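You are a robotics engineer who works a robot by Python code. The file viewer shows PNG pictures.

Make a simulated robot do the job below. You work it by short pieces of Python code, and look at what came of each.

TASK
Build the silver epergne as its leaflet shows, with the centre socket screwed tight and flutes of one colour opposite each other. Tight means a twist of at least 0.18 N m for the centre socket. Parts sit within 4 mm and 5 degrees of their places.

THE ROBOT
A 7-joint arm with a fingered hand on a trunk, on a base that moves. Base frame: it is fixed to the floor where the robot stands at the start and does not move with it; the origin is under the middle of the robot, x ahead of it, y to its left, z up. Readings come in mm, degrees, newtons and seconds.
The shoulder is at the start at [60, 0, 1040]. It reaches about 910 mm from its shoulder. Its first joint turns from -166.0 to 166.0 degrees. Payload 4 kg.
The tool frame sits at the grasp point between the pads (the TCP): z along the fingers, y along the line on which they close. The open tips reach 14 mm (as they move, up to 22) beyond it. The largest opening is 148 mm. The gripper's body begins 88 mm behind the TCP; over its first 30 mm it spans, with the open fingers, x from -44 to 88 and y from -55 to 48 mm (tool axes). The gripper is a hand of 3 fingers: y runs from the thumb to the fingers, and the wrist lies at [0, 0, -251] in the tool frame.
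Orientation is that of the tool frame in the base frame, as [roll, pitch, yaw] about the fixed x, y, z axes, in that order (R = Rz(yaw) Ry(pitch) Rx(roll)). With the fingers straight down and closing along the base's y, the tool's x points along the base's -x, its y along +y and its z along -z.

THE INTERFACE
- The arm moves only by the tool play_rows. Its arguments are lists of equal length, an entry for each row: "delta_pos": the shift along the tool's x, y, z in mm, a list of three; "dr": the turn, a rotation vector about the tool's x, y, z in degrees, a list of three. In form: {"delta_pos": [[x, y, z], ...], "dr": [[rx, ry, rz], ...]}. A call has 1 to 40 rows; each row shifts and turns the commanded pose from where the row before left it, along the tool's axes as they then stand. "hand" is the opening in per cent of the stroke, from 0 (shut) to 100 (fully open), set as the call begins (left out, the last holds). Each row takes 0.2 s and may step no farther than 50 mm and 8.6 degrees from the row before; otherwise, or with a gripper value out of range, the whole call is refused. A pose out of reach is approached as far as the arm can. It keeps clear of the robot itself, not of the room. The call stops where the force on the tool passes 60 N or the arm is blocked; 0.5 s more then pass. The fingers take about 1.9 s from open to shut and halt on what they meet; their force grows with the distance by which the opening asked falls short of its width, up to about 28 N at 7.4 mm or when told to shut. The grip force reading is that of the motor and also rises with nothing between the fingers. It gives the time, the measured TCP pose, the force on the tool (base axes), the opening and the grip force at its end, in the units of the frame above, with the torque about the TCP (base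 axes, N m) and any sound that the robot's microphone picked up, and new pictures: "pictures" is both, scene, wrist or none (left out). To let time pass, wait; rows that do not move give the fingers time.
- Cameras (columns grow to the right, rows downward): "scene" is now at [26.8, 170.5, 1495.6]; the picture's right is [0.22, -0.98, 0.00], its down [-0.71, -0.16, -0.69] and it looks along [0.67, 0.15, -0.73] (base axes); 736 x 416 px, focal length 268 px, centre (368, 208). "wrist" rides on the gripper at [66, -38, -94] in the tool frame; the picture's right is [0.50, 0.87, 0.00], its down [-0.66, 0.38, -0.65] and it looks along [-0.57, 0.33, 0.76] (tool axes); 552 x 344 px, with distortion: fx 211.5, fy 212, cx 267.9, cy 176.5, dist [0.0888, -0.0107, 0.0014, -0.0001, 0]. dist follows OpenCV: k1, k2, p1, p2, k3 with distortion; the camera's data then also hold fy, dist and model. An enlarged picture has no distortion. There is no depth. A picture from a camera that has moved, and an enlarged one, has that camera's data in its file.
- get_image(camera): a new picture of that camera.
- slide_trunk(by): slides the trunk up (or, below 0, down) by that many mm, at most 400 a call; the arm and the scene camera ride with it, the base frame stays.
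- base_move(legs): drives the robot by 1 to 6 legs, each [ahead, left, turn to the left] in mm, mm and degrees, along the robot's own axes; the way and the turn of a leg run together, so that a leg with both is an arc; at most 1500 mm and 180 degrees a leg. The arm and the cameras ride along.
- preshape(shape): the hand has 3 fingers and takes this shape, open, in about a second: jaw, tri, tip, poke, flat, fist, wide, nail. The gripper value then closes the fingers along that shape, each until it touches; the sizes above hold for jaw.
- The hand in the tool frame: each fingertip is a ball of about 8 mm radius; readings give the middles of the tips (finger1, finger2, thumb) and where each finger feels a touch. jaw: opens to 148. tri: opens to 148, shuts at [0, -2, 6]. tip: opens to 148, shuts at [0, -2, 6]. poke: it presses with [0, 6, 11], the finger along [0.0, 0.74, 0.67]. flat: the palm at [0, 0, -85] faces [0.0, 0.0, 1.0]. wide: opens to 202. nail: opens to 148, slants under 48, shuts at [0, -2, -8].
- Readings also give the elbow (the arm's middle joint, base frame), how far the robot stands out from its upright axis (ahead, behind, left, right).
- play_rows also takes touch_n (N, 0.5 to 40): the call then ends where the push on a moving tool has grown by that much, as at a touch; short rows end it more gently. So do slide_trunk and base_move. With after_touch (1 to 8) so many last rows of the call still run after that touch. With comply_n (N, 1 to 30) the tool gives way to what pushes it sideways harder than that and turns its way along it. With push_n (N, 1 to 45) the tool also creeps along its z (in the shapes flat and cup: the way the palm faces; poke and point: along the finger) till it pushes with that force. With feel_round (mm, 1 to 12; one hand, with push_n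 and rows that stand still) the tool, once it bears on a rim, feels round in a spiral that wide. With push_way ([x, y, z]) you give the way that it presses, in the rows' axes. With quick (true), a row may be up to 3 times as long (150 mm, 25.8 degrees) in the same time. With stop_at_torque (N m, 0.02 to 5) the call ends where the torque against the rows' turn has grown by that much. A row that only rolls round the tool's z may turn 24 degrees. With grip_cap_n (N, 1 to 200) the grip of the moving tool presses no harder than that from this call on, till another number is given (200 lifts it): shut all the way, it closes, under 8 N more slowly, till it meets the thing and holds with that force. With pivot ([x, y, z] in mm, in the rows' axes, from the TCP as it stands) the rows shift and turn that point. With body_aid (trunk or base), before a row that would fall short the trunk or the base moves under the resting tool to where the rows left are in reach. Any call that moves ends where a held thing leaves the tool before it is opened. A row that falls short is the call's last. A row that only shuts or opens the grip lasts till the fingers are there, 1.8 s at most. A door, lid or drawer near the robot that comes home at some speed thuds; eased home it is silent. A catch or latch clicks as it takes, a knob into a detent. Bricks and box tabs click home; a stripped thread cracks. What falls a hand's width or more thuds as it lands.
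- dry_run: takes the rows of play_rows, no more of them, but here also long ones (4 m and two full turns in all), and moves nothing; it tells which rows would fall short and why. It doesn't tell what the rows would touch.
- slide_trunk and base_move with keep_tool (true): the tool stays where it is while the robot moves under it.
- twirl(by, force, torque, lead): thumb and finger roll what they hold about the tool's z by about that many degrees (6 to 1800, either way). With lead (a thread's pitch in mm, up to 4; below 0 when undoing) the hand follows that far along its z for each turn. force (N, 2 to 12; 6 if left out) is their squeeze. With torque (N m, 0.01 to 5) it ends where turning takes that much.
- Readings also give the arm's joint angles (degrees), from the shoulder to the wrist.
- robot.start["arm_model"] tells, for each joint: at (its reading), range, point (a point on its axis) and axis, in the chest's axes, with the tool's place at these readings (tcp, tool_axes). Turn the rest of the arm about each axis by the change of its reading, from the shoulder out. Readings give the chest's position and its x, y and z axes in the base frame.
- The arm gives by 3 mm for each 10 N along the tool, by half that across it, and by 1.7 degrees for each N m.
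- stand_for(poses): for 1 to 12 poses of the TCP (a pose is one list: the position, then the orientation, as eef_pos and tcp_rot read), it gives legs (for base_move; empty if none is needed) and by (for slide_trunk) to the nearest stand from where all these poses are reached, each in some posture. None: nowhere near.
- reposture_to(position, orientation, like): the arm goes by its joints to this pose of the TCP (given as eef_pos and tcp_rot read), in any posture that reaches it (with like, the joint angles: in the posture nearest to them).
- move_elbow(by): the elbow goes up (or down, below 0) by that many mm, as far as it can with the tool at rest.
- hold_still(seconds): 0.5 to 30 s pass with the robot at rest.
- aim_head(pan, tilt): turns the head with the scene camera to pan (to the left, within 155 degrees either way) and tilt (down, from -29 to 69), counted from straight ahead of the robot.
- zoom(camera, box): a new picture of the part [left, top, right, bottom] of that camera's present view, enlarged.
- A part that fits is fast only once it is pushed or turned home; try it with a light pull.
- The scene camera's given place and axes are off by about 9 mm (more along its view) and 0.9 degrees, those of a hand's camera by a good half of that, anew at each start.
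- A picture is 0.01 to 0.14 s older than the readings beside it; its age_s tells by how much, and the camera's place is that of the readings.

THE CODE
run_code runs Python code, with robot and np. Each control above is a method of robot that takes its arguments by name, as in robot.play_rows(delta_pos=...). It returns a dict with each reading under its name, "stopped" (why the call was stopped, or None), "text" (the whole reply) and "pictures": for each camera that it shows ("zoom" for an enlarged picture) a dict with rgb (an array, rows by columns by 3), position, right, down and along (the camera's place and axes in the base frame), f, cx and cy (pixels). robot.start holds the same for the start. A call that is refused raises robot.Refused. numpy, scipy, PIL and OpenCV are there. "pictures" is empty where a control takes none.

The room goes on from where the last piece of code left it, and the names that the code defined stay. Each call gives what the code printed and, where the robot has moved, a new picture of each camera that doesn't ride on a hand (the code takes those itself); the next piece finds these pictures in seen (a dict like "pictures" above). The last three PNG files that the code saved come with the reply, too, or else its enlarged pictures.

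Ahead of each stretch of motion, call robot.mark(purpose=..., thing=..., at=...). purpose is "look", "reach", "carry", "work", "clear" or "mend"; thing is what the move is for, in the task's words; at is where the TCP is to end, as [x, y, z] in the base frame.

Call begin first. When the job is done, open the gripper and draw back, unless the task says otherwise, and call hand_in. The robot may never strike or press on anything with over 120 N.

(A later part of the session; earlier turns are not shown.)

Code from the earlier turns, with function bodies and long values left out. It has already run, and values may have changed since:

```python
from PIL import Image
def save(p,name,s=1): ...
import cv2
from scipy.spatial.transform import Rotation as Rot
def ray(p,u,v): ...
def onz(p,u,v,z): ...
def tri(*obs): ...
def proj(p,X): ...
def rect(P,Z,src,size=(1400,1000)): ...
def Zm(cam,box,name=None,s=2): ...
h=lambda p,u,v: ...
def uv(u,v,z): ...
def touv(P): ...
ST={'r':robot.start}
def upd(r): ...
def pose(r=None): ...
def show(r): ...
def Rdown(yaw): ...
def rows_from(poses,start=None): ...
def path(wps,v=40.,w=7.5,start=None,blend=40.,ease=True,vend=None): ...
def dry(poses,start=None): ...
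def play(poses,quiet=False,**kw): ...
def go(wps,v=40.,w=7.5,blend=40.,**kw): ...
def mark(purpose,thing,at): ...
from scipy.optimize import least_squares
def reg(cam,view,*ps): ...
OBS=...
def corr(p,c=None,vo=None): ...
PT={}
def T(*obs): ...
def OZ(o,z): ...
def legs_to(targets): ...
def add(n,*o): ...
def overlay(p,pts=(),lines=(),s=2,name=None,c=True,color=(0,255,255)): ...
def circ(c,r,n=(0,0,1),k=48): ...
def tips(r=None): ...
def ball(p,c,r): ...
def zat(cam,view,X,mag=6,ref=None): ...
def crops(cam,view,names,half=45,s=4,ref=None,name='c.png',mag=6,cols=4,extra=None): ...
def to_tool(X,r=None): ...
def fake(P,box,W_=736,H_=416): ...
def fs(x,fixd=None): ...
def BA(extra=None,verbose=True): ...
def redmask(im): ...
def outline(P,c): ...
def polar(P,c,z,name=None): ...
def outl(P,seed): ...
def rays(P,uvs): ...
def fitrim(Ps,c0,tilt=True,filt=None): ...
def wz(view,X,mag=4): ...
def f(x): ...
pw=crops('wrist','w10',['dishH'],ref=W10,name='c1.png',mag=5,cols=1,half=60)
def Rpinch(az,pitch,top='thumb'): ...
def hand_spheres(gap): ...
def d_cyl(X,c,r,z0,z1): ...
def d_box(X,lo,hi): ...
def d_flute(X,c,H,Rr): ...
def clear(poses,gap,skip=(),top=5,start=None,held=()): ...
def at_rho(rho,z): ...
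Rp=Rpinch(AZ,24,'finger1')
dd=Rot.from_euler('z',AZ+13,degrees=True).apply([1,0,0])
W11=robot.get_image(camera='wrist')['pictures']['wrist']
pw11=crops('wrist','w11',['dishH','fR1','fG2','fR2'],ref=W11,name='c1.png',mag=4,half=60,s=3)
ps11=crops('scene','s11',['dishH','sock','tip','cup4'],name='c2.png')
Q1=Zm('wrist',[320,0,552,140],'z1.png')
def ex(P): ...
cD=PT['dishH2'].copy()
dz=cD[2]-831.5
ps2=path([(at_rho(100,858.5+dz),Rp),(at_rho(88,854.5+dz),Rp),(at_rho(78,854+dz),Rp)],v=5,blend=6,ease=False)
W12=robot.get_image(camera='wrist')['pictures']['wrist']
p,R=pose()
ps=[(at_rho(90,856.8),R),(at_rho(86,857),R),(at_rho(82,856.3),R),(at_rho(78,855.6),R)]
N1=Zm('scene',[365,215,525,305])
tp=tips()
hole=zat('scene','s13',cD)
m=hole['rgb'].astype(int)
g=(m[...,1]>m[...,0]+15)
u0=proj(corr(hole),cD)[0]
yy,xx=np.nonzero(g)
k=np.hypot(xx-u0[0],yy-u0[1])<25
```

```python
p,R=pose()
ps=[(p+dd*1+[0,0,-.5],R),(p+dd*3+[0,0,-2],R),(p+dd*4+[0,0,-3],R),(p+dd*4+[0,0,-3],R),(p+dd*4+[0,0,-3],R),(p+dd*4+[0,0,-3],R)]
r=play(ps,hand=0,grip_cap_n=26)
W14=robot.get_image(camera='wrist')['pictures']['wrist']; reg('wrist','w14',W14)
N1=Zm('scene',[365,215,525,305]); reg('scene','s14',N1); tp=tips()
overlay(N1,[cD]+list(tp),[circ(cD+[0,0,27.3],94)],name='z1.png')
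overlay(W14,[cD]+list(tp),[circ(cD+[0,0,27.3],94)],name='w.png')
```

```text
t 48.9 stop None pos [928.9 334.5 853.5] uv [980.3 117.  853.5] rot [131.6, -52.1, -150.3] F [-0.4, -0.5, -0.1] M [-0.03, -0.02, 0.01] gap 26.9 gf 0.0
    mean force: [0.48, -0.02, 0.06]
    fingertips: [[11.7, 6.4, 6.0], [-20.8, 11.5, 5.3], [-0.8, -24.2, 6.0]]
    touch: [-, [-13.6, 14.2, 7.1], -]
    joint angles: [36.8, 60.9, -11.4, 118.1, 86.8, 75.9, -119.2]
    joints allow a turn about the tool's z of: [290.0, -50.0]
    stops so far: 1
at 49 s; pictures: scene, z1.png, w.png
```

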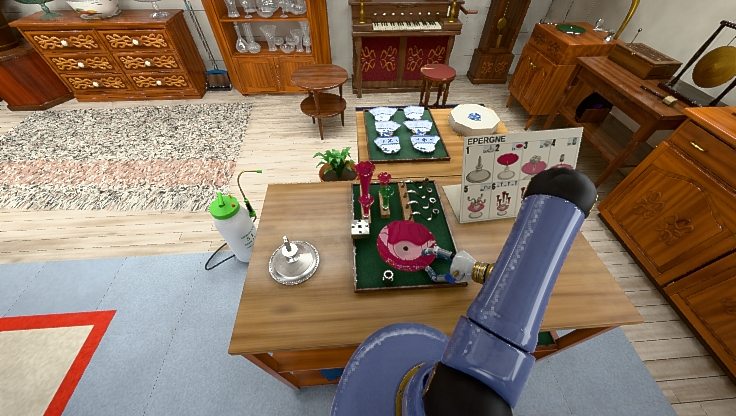

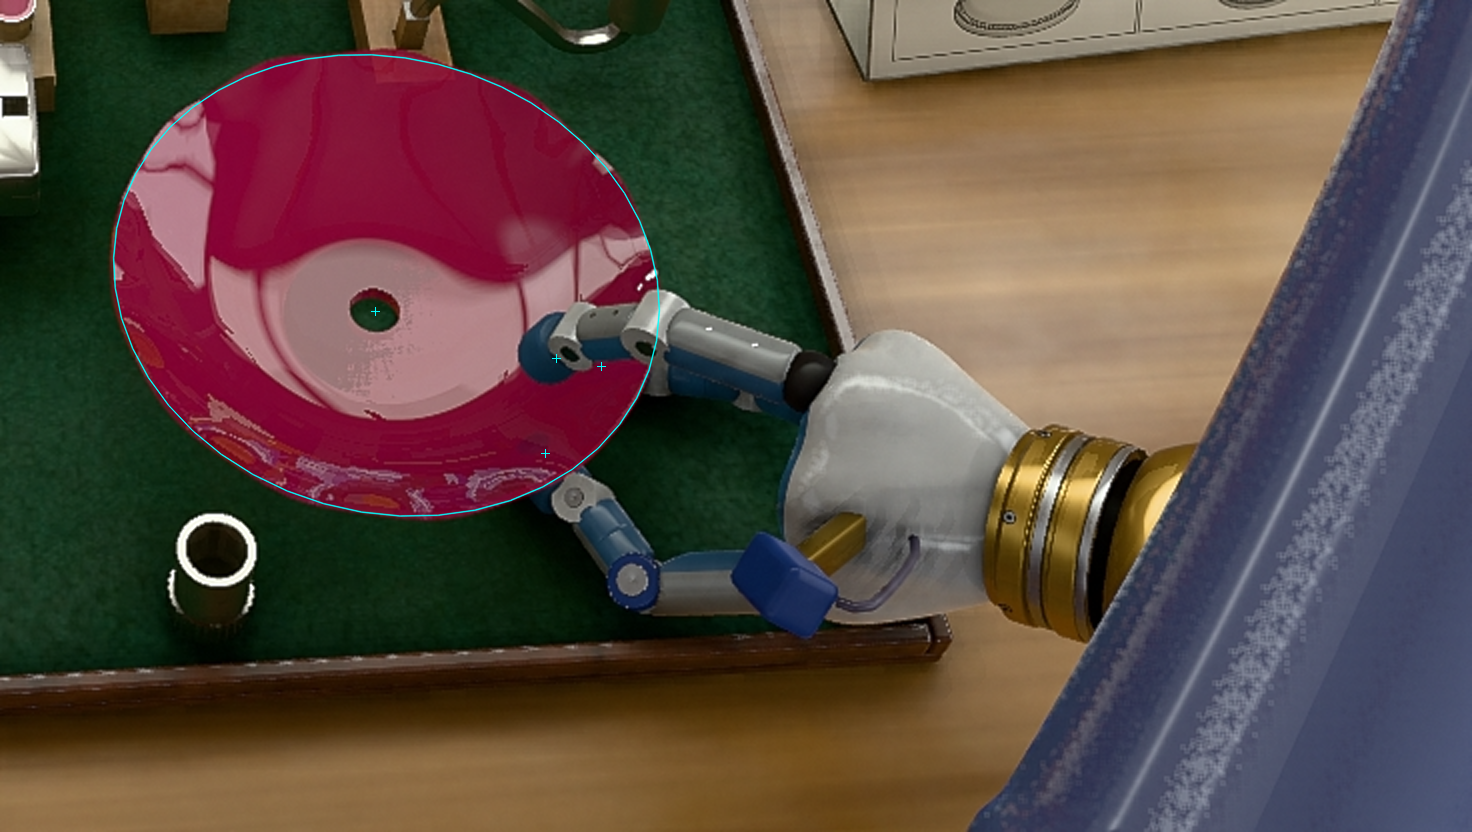

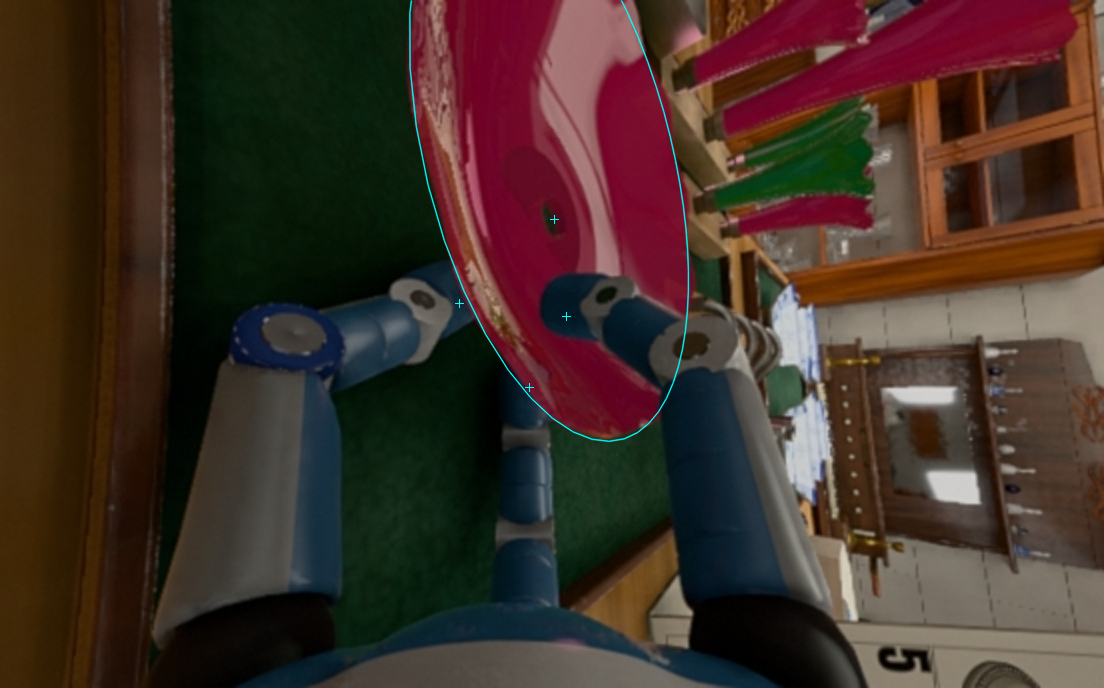

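```python
Z0=lambda n:dict(delta_pos=[[0,0,0]]*n,dr=[[0,0,0]]*n)
r=upd(robot.play_rows(**Z0(5),hand=0)); show(r)
W14=robot.get_image(camera='wrist')['pictures']['wrist']; reg('wrist','w14',W14)
N1=Zm('scene',[365,215,525,305]); reg('scene','s14',N1); tp=tips()
overlay(N1,[cD]+list(tp),[circ(cD+[0,0,27.3],94)],name='z1.png')
overlay(W14,[cD]+list(tp),[circ(cD+[0,0,27.3],94)],name='w.png')
```

```text
t 50.4 stop None pos [928.8 334.6 853.5] uv [980.3 117.1 853.5] rot [131.7, -51.9, -150.1] F [-0.6, -0.2, -0.3] M [0.04, -0.03, 0.03] gap 17.9 gf 26.4
    mean force: [0.21, 0.05, 0.08]
    fingertips: [[3.7, 3.7, 4.4], [-9.8, -1.5, 0.5], [0.5, -12.3, 1.7]]
    touch: [[-0.5, 0.4, 4.5], [-5.4, -0.9, 7.2], [3.6, -9.6, 3.3]]
    joint angles: [36.8, 60.9, -11.4, 118.1, 86.8, 75.9, -119.3]
    joints allow a turn about the tool's z of: [290.0, -50.0]
    stops so far: 1
at 50 s; pictures: scene, z1.png, w.png
```

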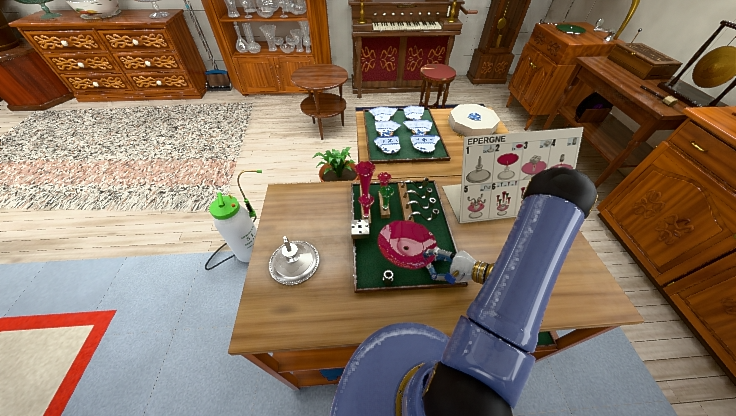

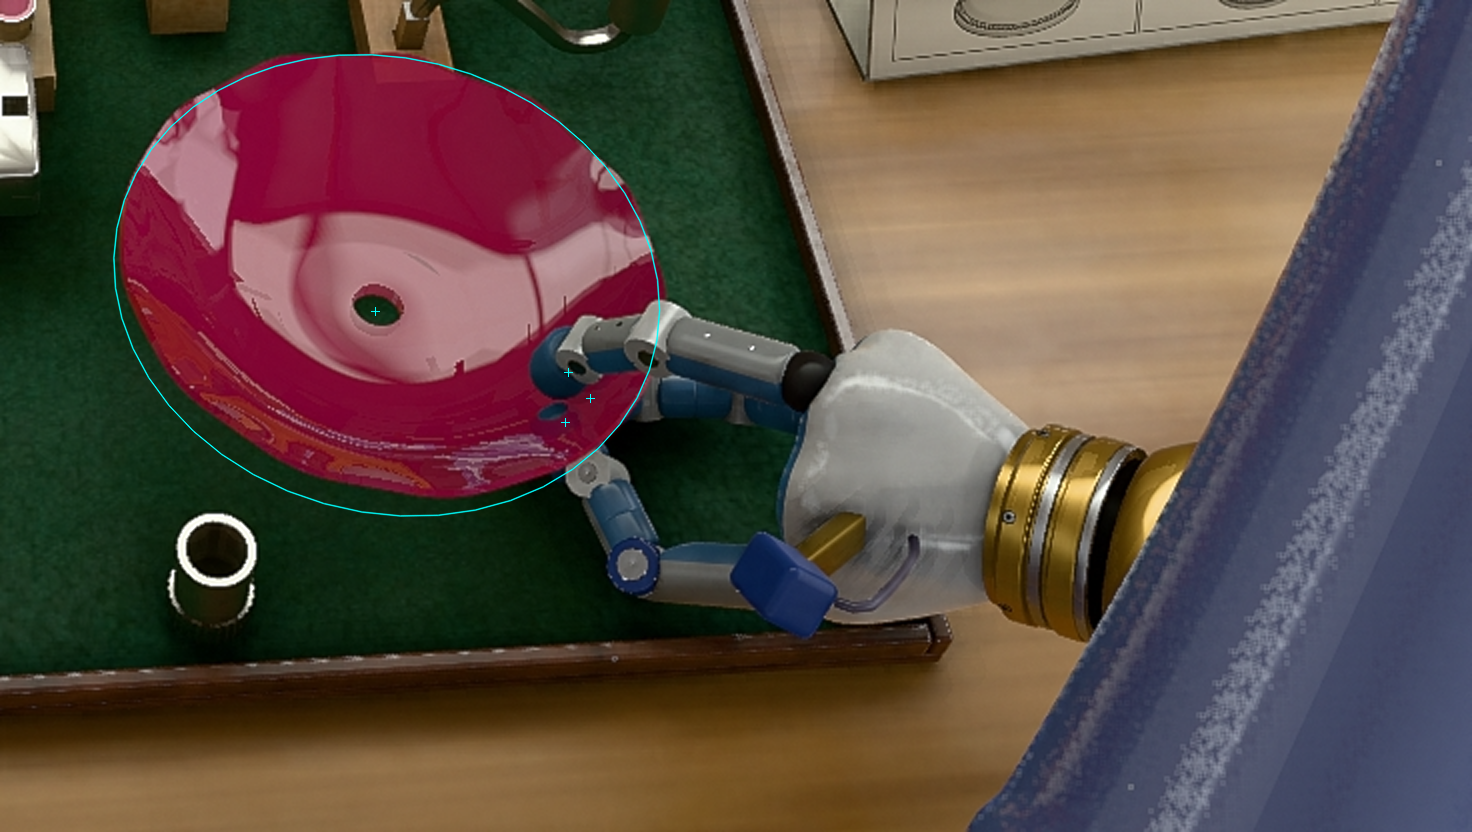

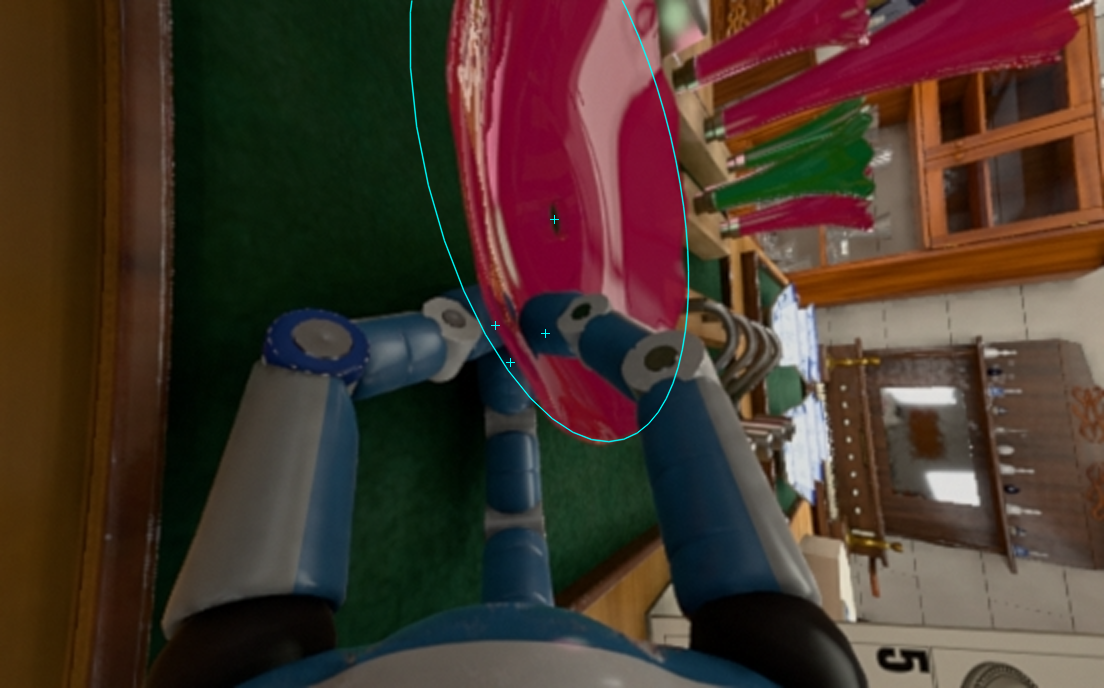

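```python
p,R=pose(); tipP=PT['tip']
mark('carry','dish',[tipP[0]+75,tipP[1]-15,915])
ps=[(p+[0,0,z],R) for z in (3,8,14,20,26,30,30,30,30)]
r=play(ps)
W15=robot.get_image(camera='wrist')['pictures']['wrist']; reg('wrist','w15',W15)
N1=Zm('scene',[365,205,525,295]); reg('scene','s15',N1); tp=tips()
overlay(N1,[cD+[0,0,30]]+list(tp),[circ(cD+[0,0,57.3],94)],name='z1.png')
overlay(W15,[cD+[0,0,30]]+list(tp),[circ(cD+[0,0,57.3],94)],name='w.png')
```

```text
t 52.7 stop None pos [929.9 335.2 882.6] uv [981.5 117.4 882.6] rot [131.7, -51.9, -150.2] F [0.8, 0.1, -3.1] M [-0.1, -0.2, 0.02] gap 18.3 gf 26.2
    mean force: [-0.02, 0.08, -2.57]
    fingertips: [[6.0, 3.2, 4.3], [-9.6, -2.6, 0.7], [0.0, -11.2, 0.6]]
    touch: [[3.0, 1.1, 2.4], [-3.6, -1.0, 6.6], [1.9, -8.3, 6.1]]
    joint angles: [36.4, 55.7, -12.1, 120.9, 85.4, 76.0, -116.9]
    joints allow a turn about the tool's z of: [280.0, -50.0]
    stops so far: 1
at 53 s; pictures: scene, z1.png, w.png
```

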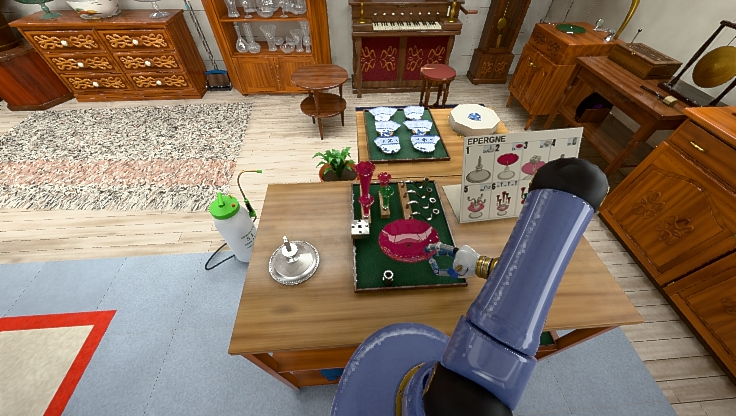

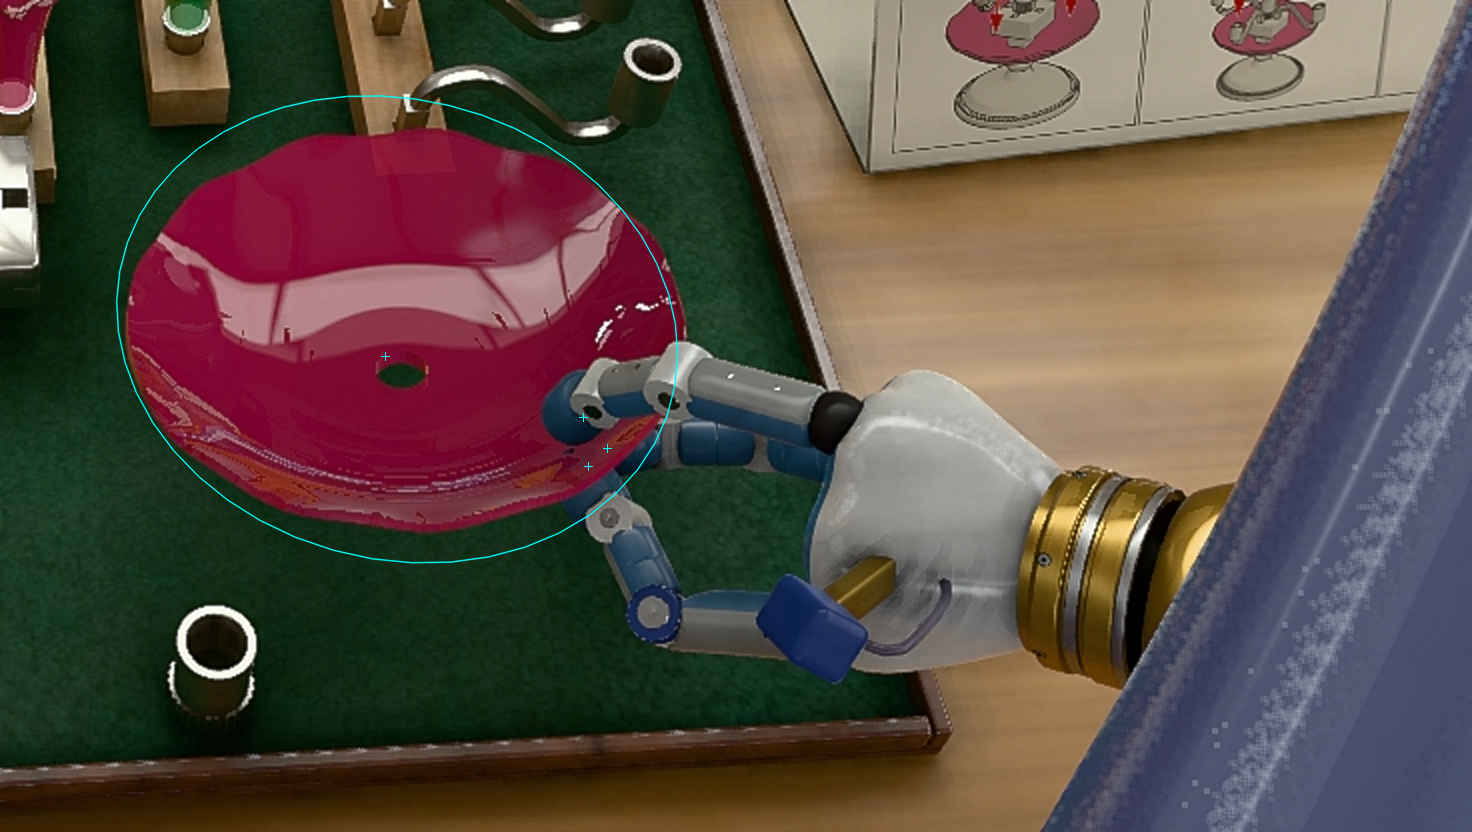

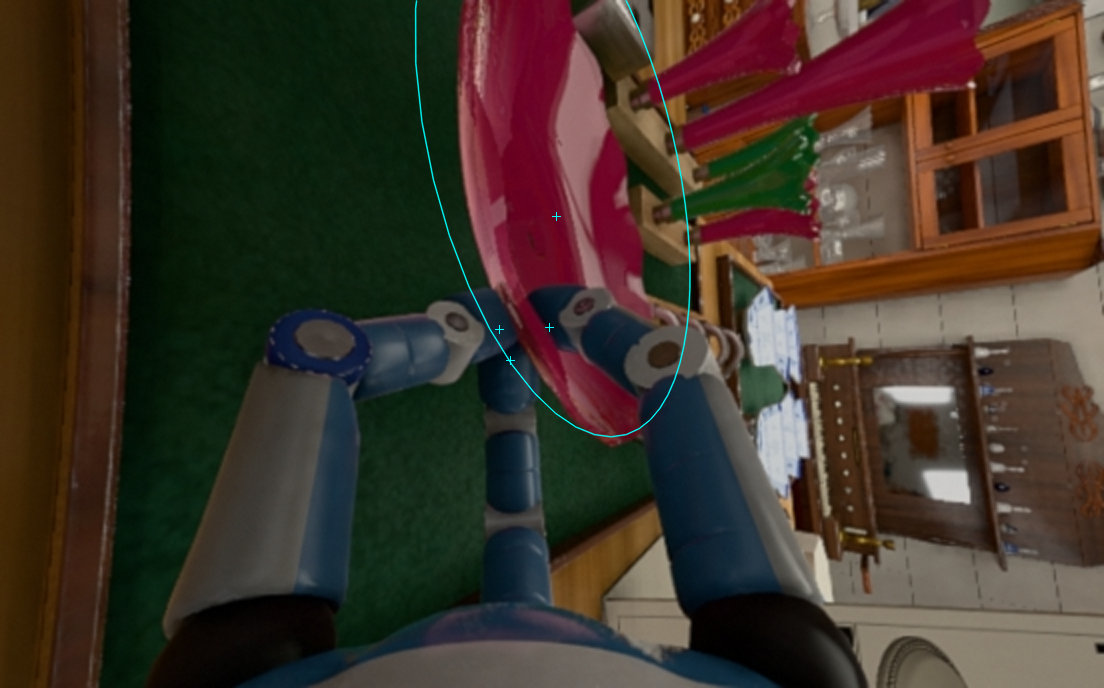

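```python
def green_hole(P,X,rad=30):
    m=P['rgb'].astype(int); g=((m[...,1]>m[...,0]+8)).astype(np.uint8); u0=proj(corr(P),X)[0]
    n,lab,st,ce=cv2.connectedComponentsWithStats(g); best=min([i for i in range(1,n) if 15<st[i,4]<20000],key=lambda i:np.linalg.norm(ce[i]-u0)); return ce[best]
def bluemask(im):
    a=im.astype(int); return (a[...,2]>a[...,0]+10)|((abs(a[...,0]-a[...,1])<25)&(abs(a[...,2]-a[...,1])<25)&(a[...,1]>70))
def rim_pts(P,c,n,band=14):
    """edge points of the dish found along normals of the predicted rim"""
    q=corr(P); C3=circ(c,94,n,120)[:-1]; uvs=proj(q,C3); cen=uvs.mean(0); m=redmask(P['rgb']); a=P['rgb'].astype(int); out=[]
    H_,W_=m.shape
    for i,u in enumerate(uvs):
        t=uvs[(i+1)%120]-uvs[i-1]; nn=np.array([t[1],-t[0]]); nn/=np.linalg.norm(nn)
        if nn@(u-cen)<0: nn=-nn
        s=np.arange(-band,band+.1,.5); xy=np.round(u+s[:,None]*nn).astype(int)
        if xy.min()<1 or xy[:,0].max()>=W_-1 or xy[:,1].max()>=H_-1: continue
        v=m[xy[:,1],xy[:,0]]
        if v[:4].sum()<3 or v[-4:].sum()>0: continue
        j=np.nonzero(v)[0].max(); o=a[xy[min(j+5,len(s)-1),1],xy[min(j+5,len(s)-1),0]]
        if o[2]>o[0]+12 and o[2]>o[1]: continue
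        if abs(o[0]-o[2])<18 and o[1]>70: continue
        out.append(u+(s[j]+.25)*nn)
    return np.array(out)
def fit_dish(Ps,c,n,holes=(),bands=(30,12,8),dbg=None):
    x=np.r_[c,n[0]/n[2],n[1]/n[2]]
    for band in bands:
        n=np.array([x[3],x[4],1.]);n/=np.linalg.norm(n)
        E=[rim_pts(P,x[:3],n,band) for P in Ps]; Rs=[rays(P,e) for P,e in zip(Ps,E) if len(e)]
        def f(x):
            n=np.array([x[3],x[4],1.]);n/=np.linalg.norm(n); C3=circ(x[:3],94.3,n,360); out=[]
            for o,D in Rs:
                W=C3-o; L=np.linalg.norm(W,axis=1); Wn=W/L[:,None]; j=(D@Wn.T).argmax(1); t=C3[(j+1)%360]-C3[(j-1)%360]
                m=np.cross(W[j],t); m/=np.linalg.norm(m,axis=1)[:,None]; out.append(np.sum(m*D,1)*L[j]/1.5)
            for P,u,v,dep in holes:
                o,d=ray(corr(P),u,v); out.append(np.cross(x[:3]-n*(27.3+dep)-o,d)*3)
            return np.concatenate(out)
        s=least_squares(f,x,loss='soft_l1',x_scale=[1,1,1,.01,.01],diff_step=None); x=s.x
    n=np.array([x[3],x[4],1.]);n/=np.linalg.norm(n)
    print('dish rim c',touv(x[:3]),'tilt uv',np.degrees(touv(n)[:2]),'hole',touv(x[:3]-27.3*n),'n pts',[len(e) for e in E],'med',round(np.median(abs(s.fun))*1.5,2))
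    if dbg:
        for P,e,nm in zip(Ps,E,dbg):
            im=overlay(P,[x[:3]-27.3*n],[circ(x[:3],94.3,n),circ(x[:3]-27.3*n,9.25,n)])
            for u in e: cv2.circle(im,(int(u[0]*2),int(u[1]*2)),2,(255,255,0),-1)
            save(im,nm)
    return x[:3],n
Wz=Zm('wrist',[140,0,420,230]); reg('wrist','w15',Wz)
gh=green_hole(N1,cD+[0,0,20]); print(gh)
n0=np.array([0,0,1.])+.25*dd; n0/=np.linalg.norm(n0)
cR,nR=fit_dish([N1,Wz],cD+[3,0,43],n0,holes=[(N1,*gh,2.5)],dbg=['z1.png','z2.png'])
print('TCP in dish: rho',np.linalg.norm(np.cross(pose()[0]-cR,nR)),'z',(pose()[0]-cR)@nR, [round(float(np.linalg.norm(np.cross(pose()[0]+pose()[1].apply(t)-cR,nR))),1) for t in ST['r']['touch']])
a=Wz['rgb'].astype(float); t1=ST['r']['time']
```

```text
[200.2 187.4]
dish rim c [924.6 171.7 877.1] tilt uv [-5.1 10.5] hole [927.  166.7 850.4] n pts [96, 61] med 0.77
TCP in dish: rho 78.24743461265336 z -9.645719377599043 [75.3, 72.6, 74.1]
at 53 s; pictures: z1.png, z2.png
```

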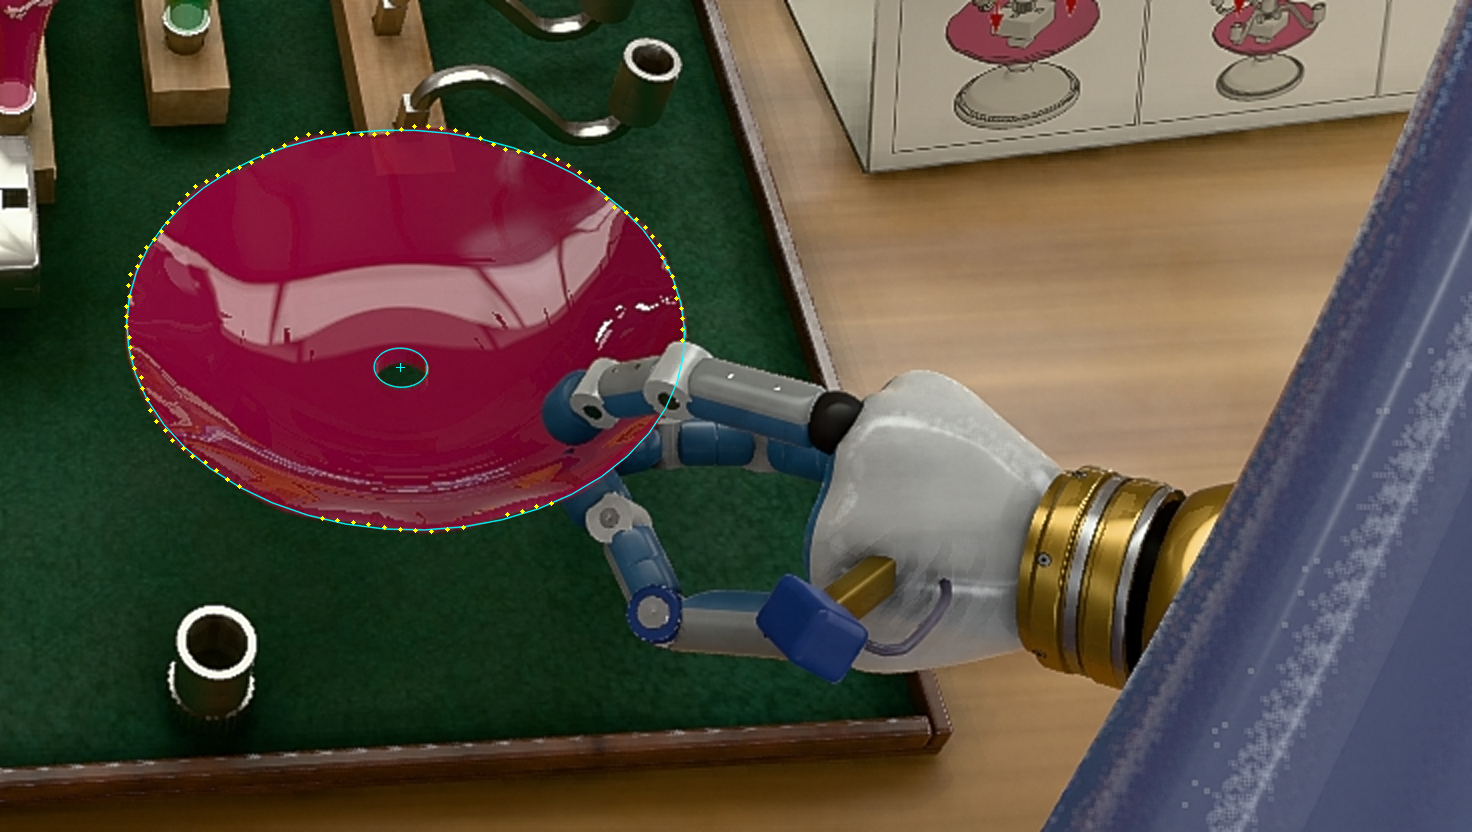

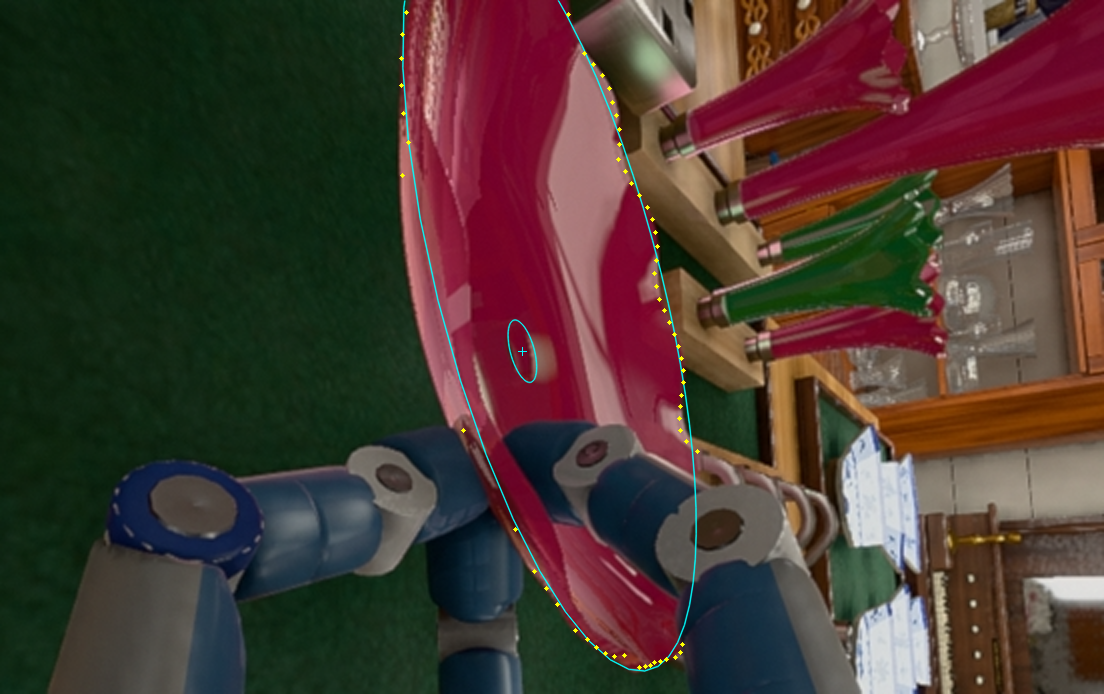

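```python
def align(n,yaw=0):
    ax=np.cross(n,[0,0,1.]); a=np.arcsin(np.linalg.norm(ax)); Rr=Rot.from_rotvec(ax/max(np.linalg.norm(ax),1e-9)*a)
    return Rot.from_euler('z',yaw,degrees=True)*Rr
p,R=pose(); hT=to_tool(cR-27.3*nR); nT=R.inv().apply(nR)
held=[(to_tool(x),4,'dish') for x in circ(cR,92,nR,24)]+[(to_tool(x),4,'dishb') for x in circ(cR-29*nR,30,nR,12)]+[(to_tool(x),4,'dishm') for x in circ(cR-21*nR,62,nR,16)]
R1=align(nR,3)*R; R2=align(nR,17)*R; Rh=align(nR*.5+np.array([0,0,.5]))*R
def tcp_for(Xh,R,hT_): return np.array(Xh)-R.apply(hT_)
tip=PT['tip']
wps=[(tcp_for(uv(915,145,905),Rh,hT),Rh),(tcp_for(uv(840,125,972),R1,hT),R1),(tcp_for(tip+uv(60,0,30),R2,hT),R2),(tcp_for(tip+[0,0,17],R2,hT),R2)]
ps=path(wps,v=26,w=4,blend=45); print(len(ps),dry(ps)); clear(ps,18,skip=('dish',),held=held,top=7)
ps2=path([(tcp_for([tip[0],tip[1],896],R2,hT),R2)],start=ps[-1]); print(dry(ps+ps2)); clear(ps2,18,skip=('dish','stem'),held=held,start=ps[-1])
```

```text
19 every row is in reach
fingertips at the last pose, as now bent (base frame): [[583.0, 243.0, 1001.0], [592.0, 246.0, 987.0], [588.0, 234.0, 989.0]]
clear [((1.9, 'dish', 1), 'wire4'), ((8.4, 'dishm', 1), 'rackA'), ((15.8, 'dishb', 18), 'stem'), ((16.0, 'dishb', 1), 'trayfloor'), ((28.8, 'dish', 1), 'hub'), ((29.5, 'dishb', 1), 'table'), ((36.6, 'dish', 1), 'rack2')]
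every row is in reach
fingertips at the last pose, as now bent (base frame): [[583.0, 243.0, 922.0], [592.0, 246.0, 908.0], [588.0, 234.0, 910.0]]
clear [((43.7, 'palm', 3), 'plate'), ((46.0, 'palm', 4), 'sock'), ((50.3, 'dishb', 4), 'foot'), ((65.5, 'palm', 4), 'trayN'), ((67.3, 'palm', 4), 'trayR')]
at 53 s; pictures: scene
```

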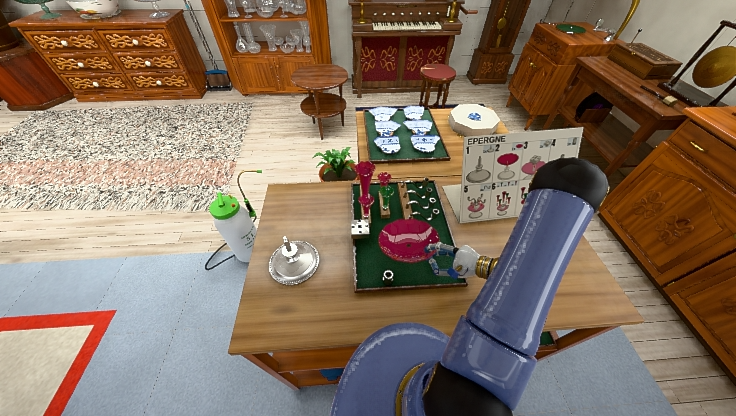

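```python
r=play(ps)
W16=robot.get_image(camera='wrist')['pictures']['wrist']; reg('wrist','w16',W16)
p,R=pose(); Xh=p+R.apply(hT); nn=R.apply(nT)
N1=zat('scene','s16',Xh+[0,0,15],mag=4.5); N2=zat('scene','s16',Xh,mag=6)
Wz=Zm('wrist',[140,0,420,230]); reg('wrist','w16',Wz)
overlay(N1,[Xh,tip],[circ(Xh+27.3*nn,94.3,nn),circ(Xh,9.25,nn)],name='z1.png'); overlay(Wz,[Xh,tip],[circ(Xh+27.3*nn,94.3,nn),circ(Xh,9.25,nn)],name='z2.png')
```

```text
t 57.0 stop None pos [590.7 242.7 994.3] uv [630.2 103.6 994.3] rot [112.2, -52.4, -117.7] F [-0.3, -0.6, -2.8] M [-0.04, -0.21, 0.02] gap 17.9 gf 26.2
    fingertips: [[6.0, 3.2, 4.3], [-9.6, -2.6, 0.7], [-0.3, -10.4, 1.5]]
    touch: [[3.4, 1.0, 2.8], [-3.7, -0.4, 8.4], [2.9, -9.1, 6.0]]
    joint angles: [6.2, 40.8, 15.0, 139.7, 120.7, 68.0, -130.1]
    joints allow a turn about the tool's z of: [360.0, -50.0]
    stops so far: 1
at 57 s; pictures: scene, z1.png, z2.png
```

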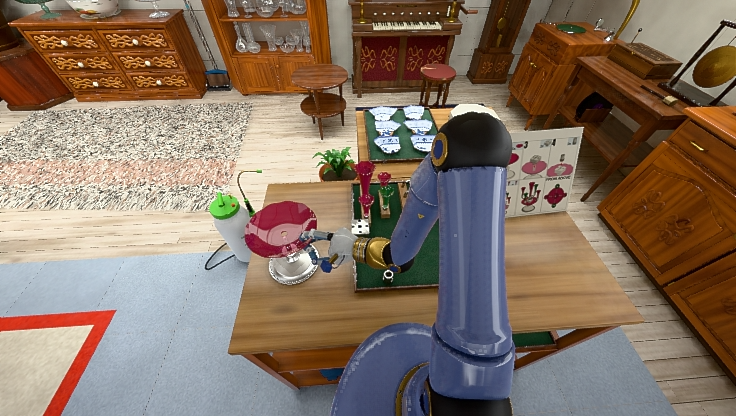

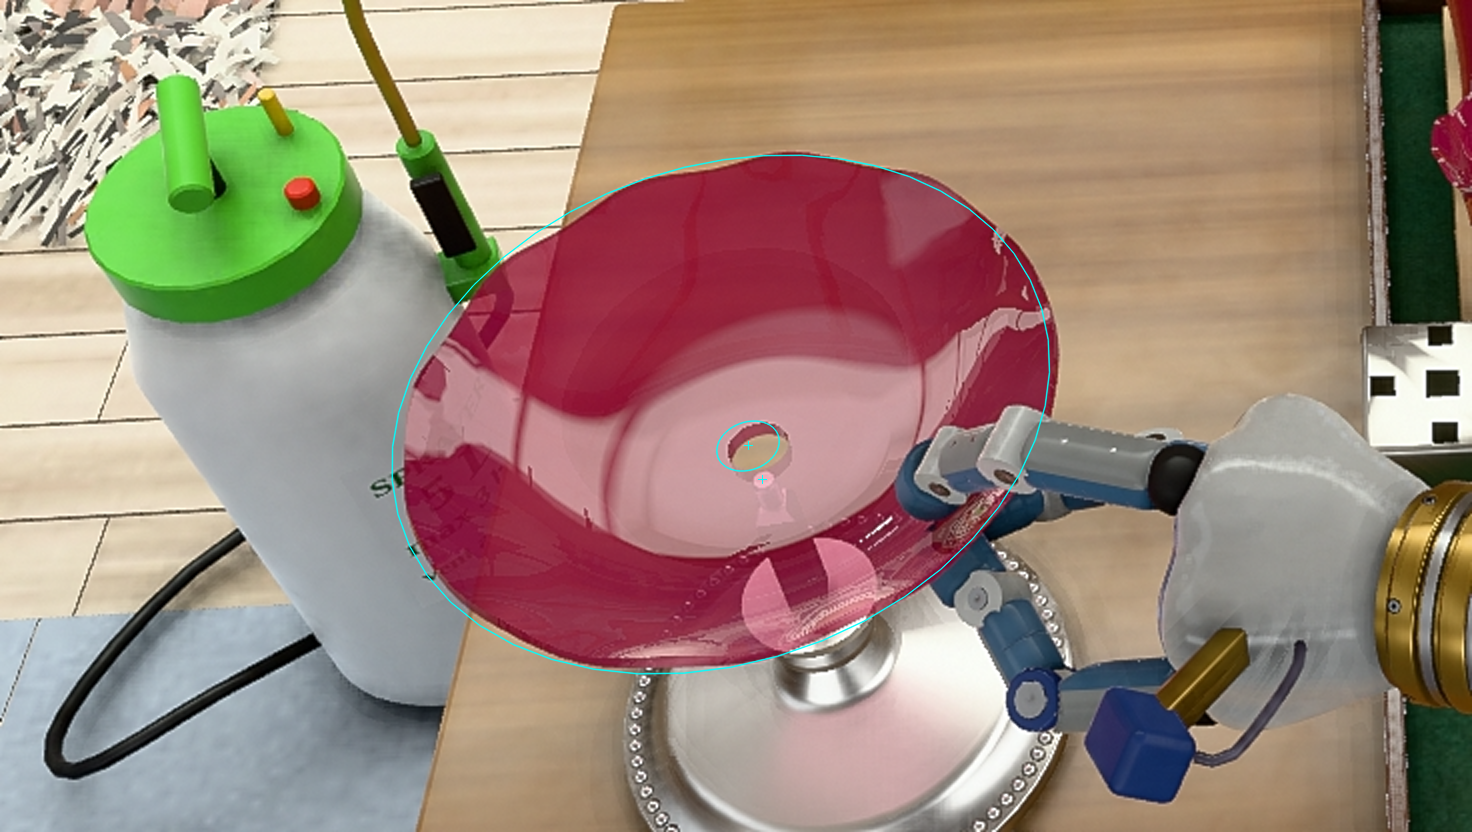

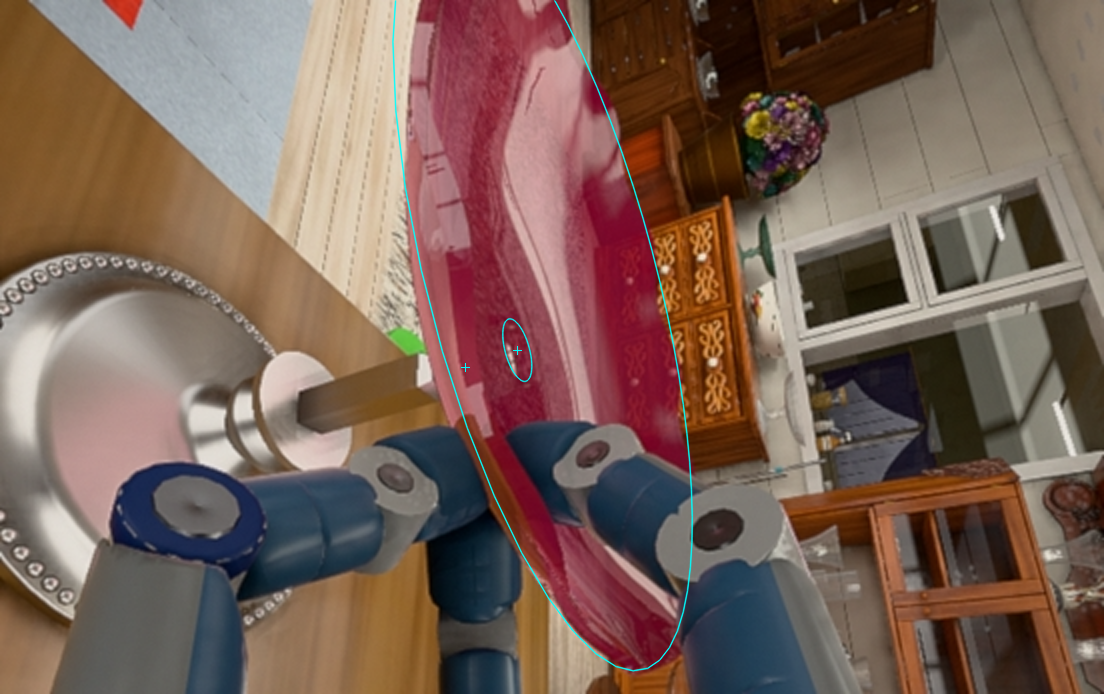

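```python
ps16=crops('scene','s16',[('hole',Xh),'tip'],name='c1.png',half=60,s=5,cols=2)
pw16=crops('wrist','w16',[('hole',Xh),'tip'],ref=W16,name='c2.png',half=100,s=3,cols=2,mag=5)
im=np.array(Image.open('c2.png')).astype(float); g=im[...,1]*2.2+im[...,0]*.3; g=cv2.createCLAHE(4,(3,3)).apply(np.clip(g*.6,0,255).astype(np.uint8)); save(g,'c3.png')
```

```text
at 57 s; pictures: c1.png, c2.png, c3.png
```

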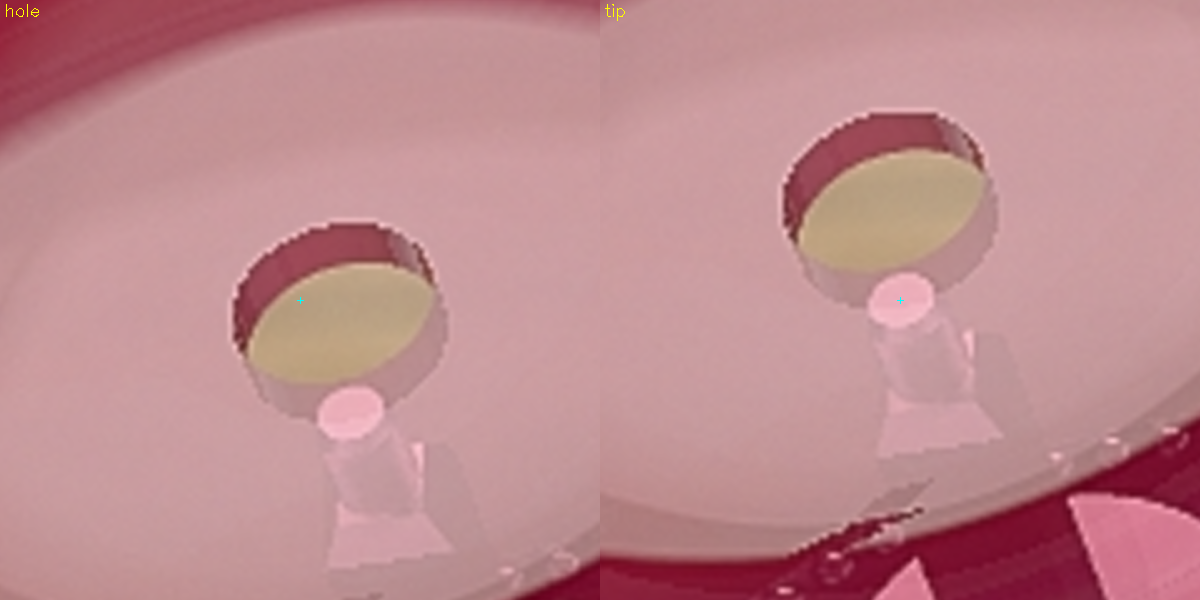

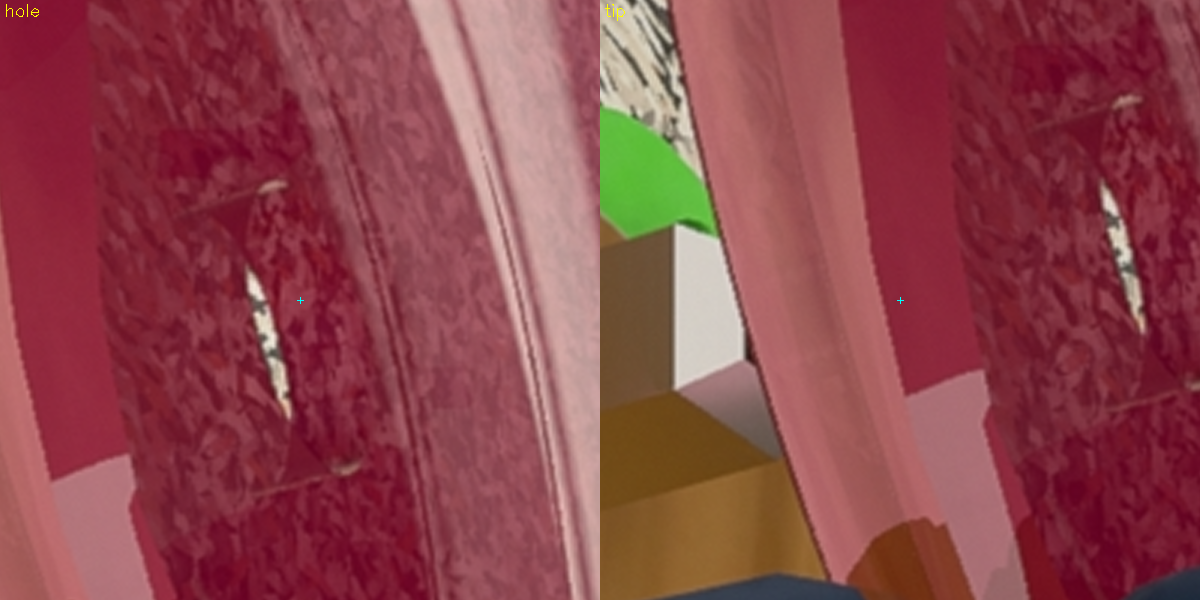

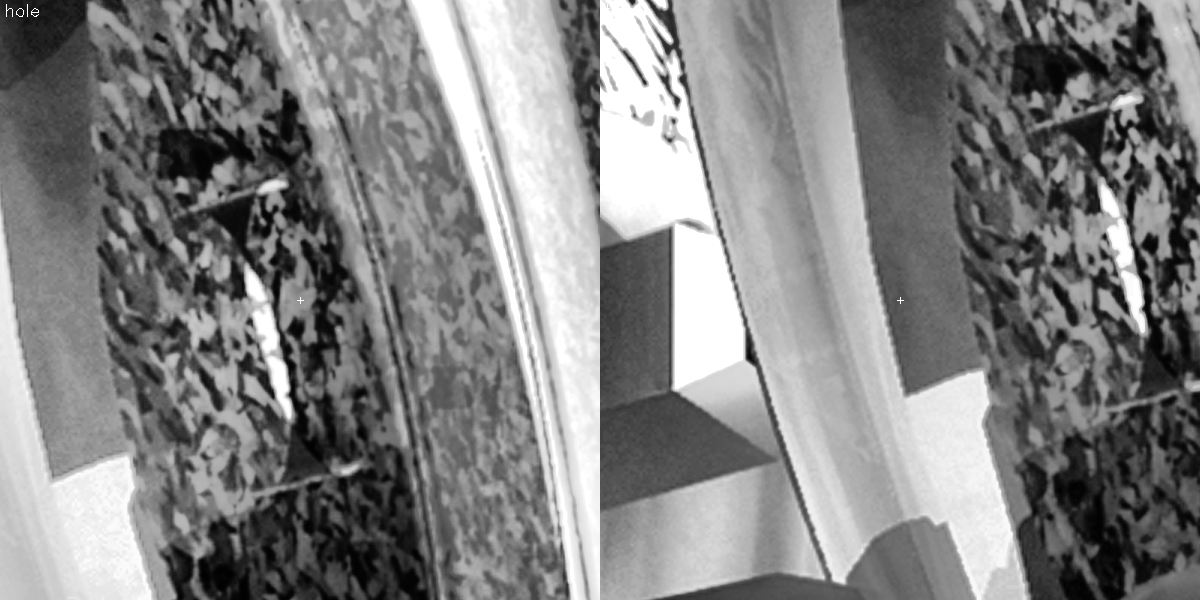

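```python
Xm,Xuv,e=T(ps16(341,323),pw16(268,341)); print(Xuv,e,'tip',touv(tip),'diff',touv(Xm-tip))
cR,nR=fit_dish([N1,Wz],Xm+29.8*nn,nn,holes=[(*ps16(341,323)[:3],2.5),(*pw16(268,341)[:3],2.5)],bands=(14,8))
```

```text
[563.8 136.7 975.7] [0.1 0.1] tip [560.3 138.9 958.4] diff [ 3.5 -2.2 17.4]
dish rim c [ 562.9  137.9 1005.5] tilt uv [-0.4  1.3] hole [563.1 137.3 978.2] n pts [75, 66] med 0.85
at 57 s; pictures: none, as the robot has not moved
```

```python
p,R=pose(); hT=to_tool(Xm); R3=align(nR*.7+np.array([0,0,.3]))*R
ax=lambda z:np.array([tip[0]-.15,tip[1]-.1,z])
ps=[(tcp_for(ax(z),R3,hT),R3) for z in [973,969]+list(np.arange(964,889,-5.))]
r=play(ps,touch_n=2.2)
p,R=pose(); Xh=p+R.apply(hT); print(touv(Xh),touv(Xh-tip))
N1=zat('scene','s17',Xh+[0,0,15],mag=5); save(N1,'z1.png',2)
W17=robot.get_image(camera='wrist')['pictures']['wrist']; reg('wrist','w17',W17); save(W17,'w.png',2)
```

```text
t 59.1 stop stopped in row 8: the force on the tool changed by as much as was asked; the commanded pose now lies on the row's line, as far along as the tool got pos [586.4 244.8 964.7] uv [626.4 106.6 964.7] rot [111.1, -51.8, -116.9] F [0.1, -0.3, -3.2] M [-0.07, -0.18, 0.01] gap 17.2 gf 26.1
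    fingertips: [[5.1, 3.6, 4.9], [-9.6, -2.6, 0.7], [-0.3, -10.4, 1.5]]
    touch: [[2.1, -0.3, 3.1], [-4.4, -0.1, 8.1], [2.8, -8.6, 6.0]]
    joint angles: [5.0, 47.2, 13.9, 137.4, 121.5, 70.2, -134.9]
    joints allow a turn about the tool's z of: [360.0, -40.0]
    stops so far: 1
    stopped in row 8: the force on the tool changed by as much as was asked; the commanded pose now lies on the row's line, as far along as the tool got
[560.1 140.1 946.8] [ -0.2   1.2 -11.5]
at 59 s; pictures: scene, z1.png, w.png
```

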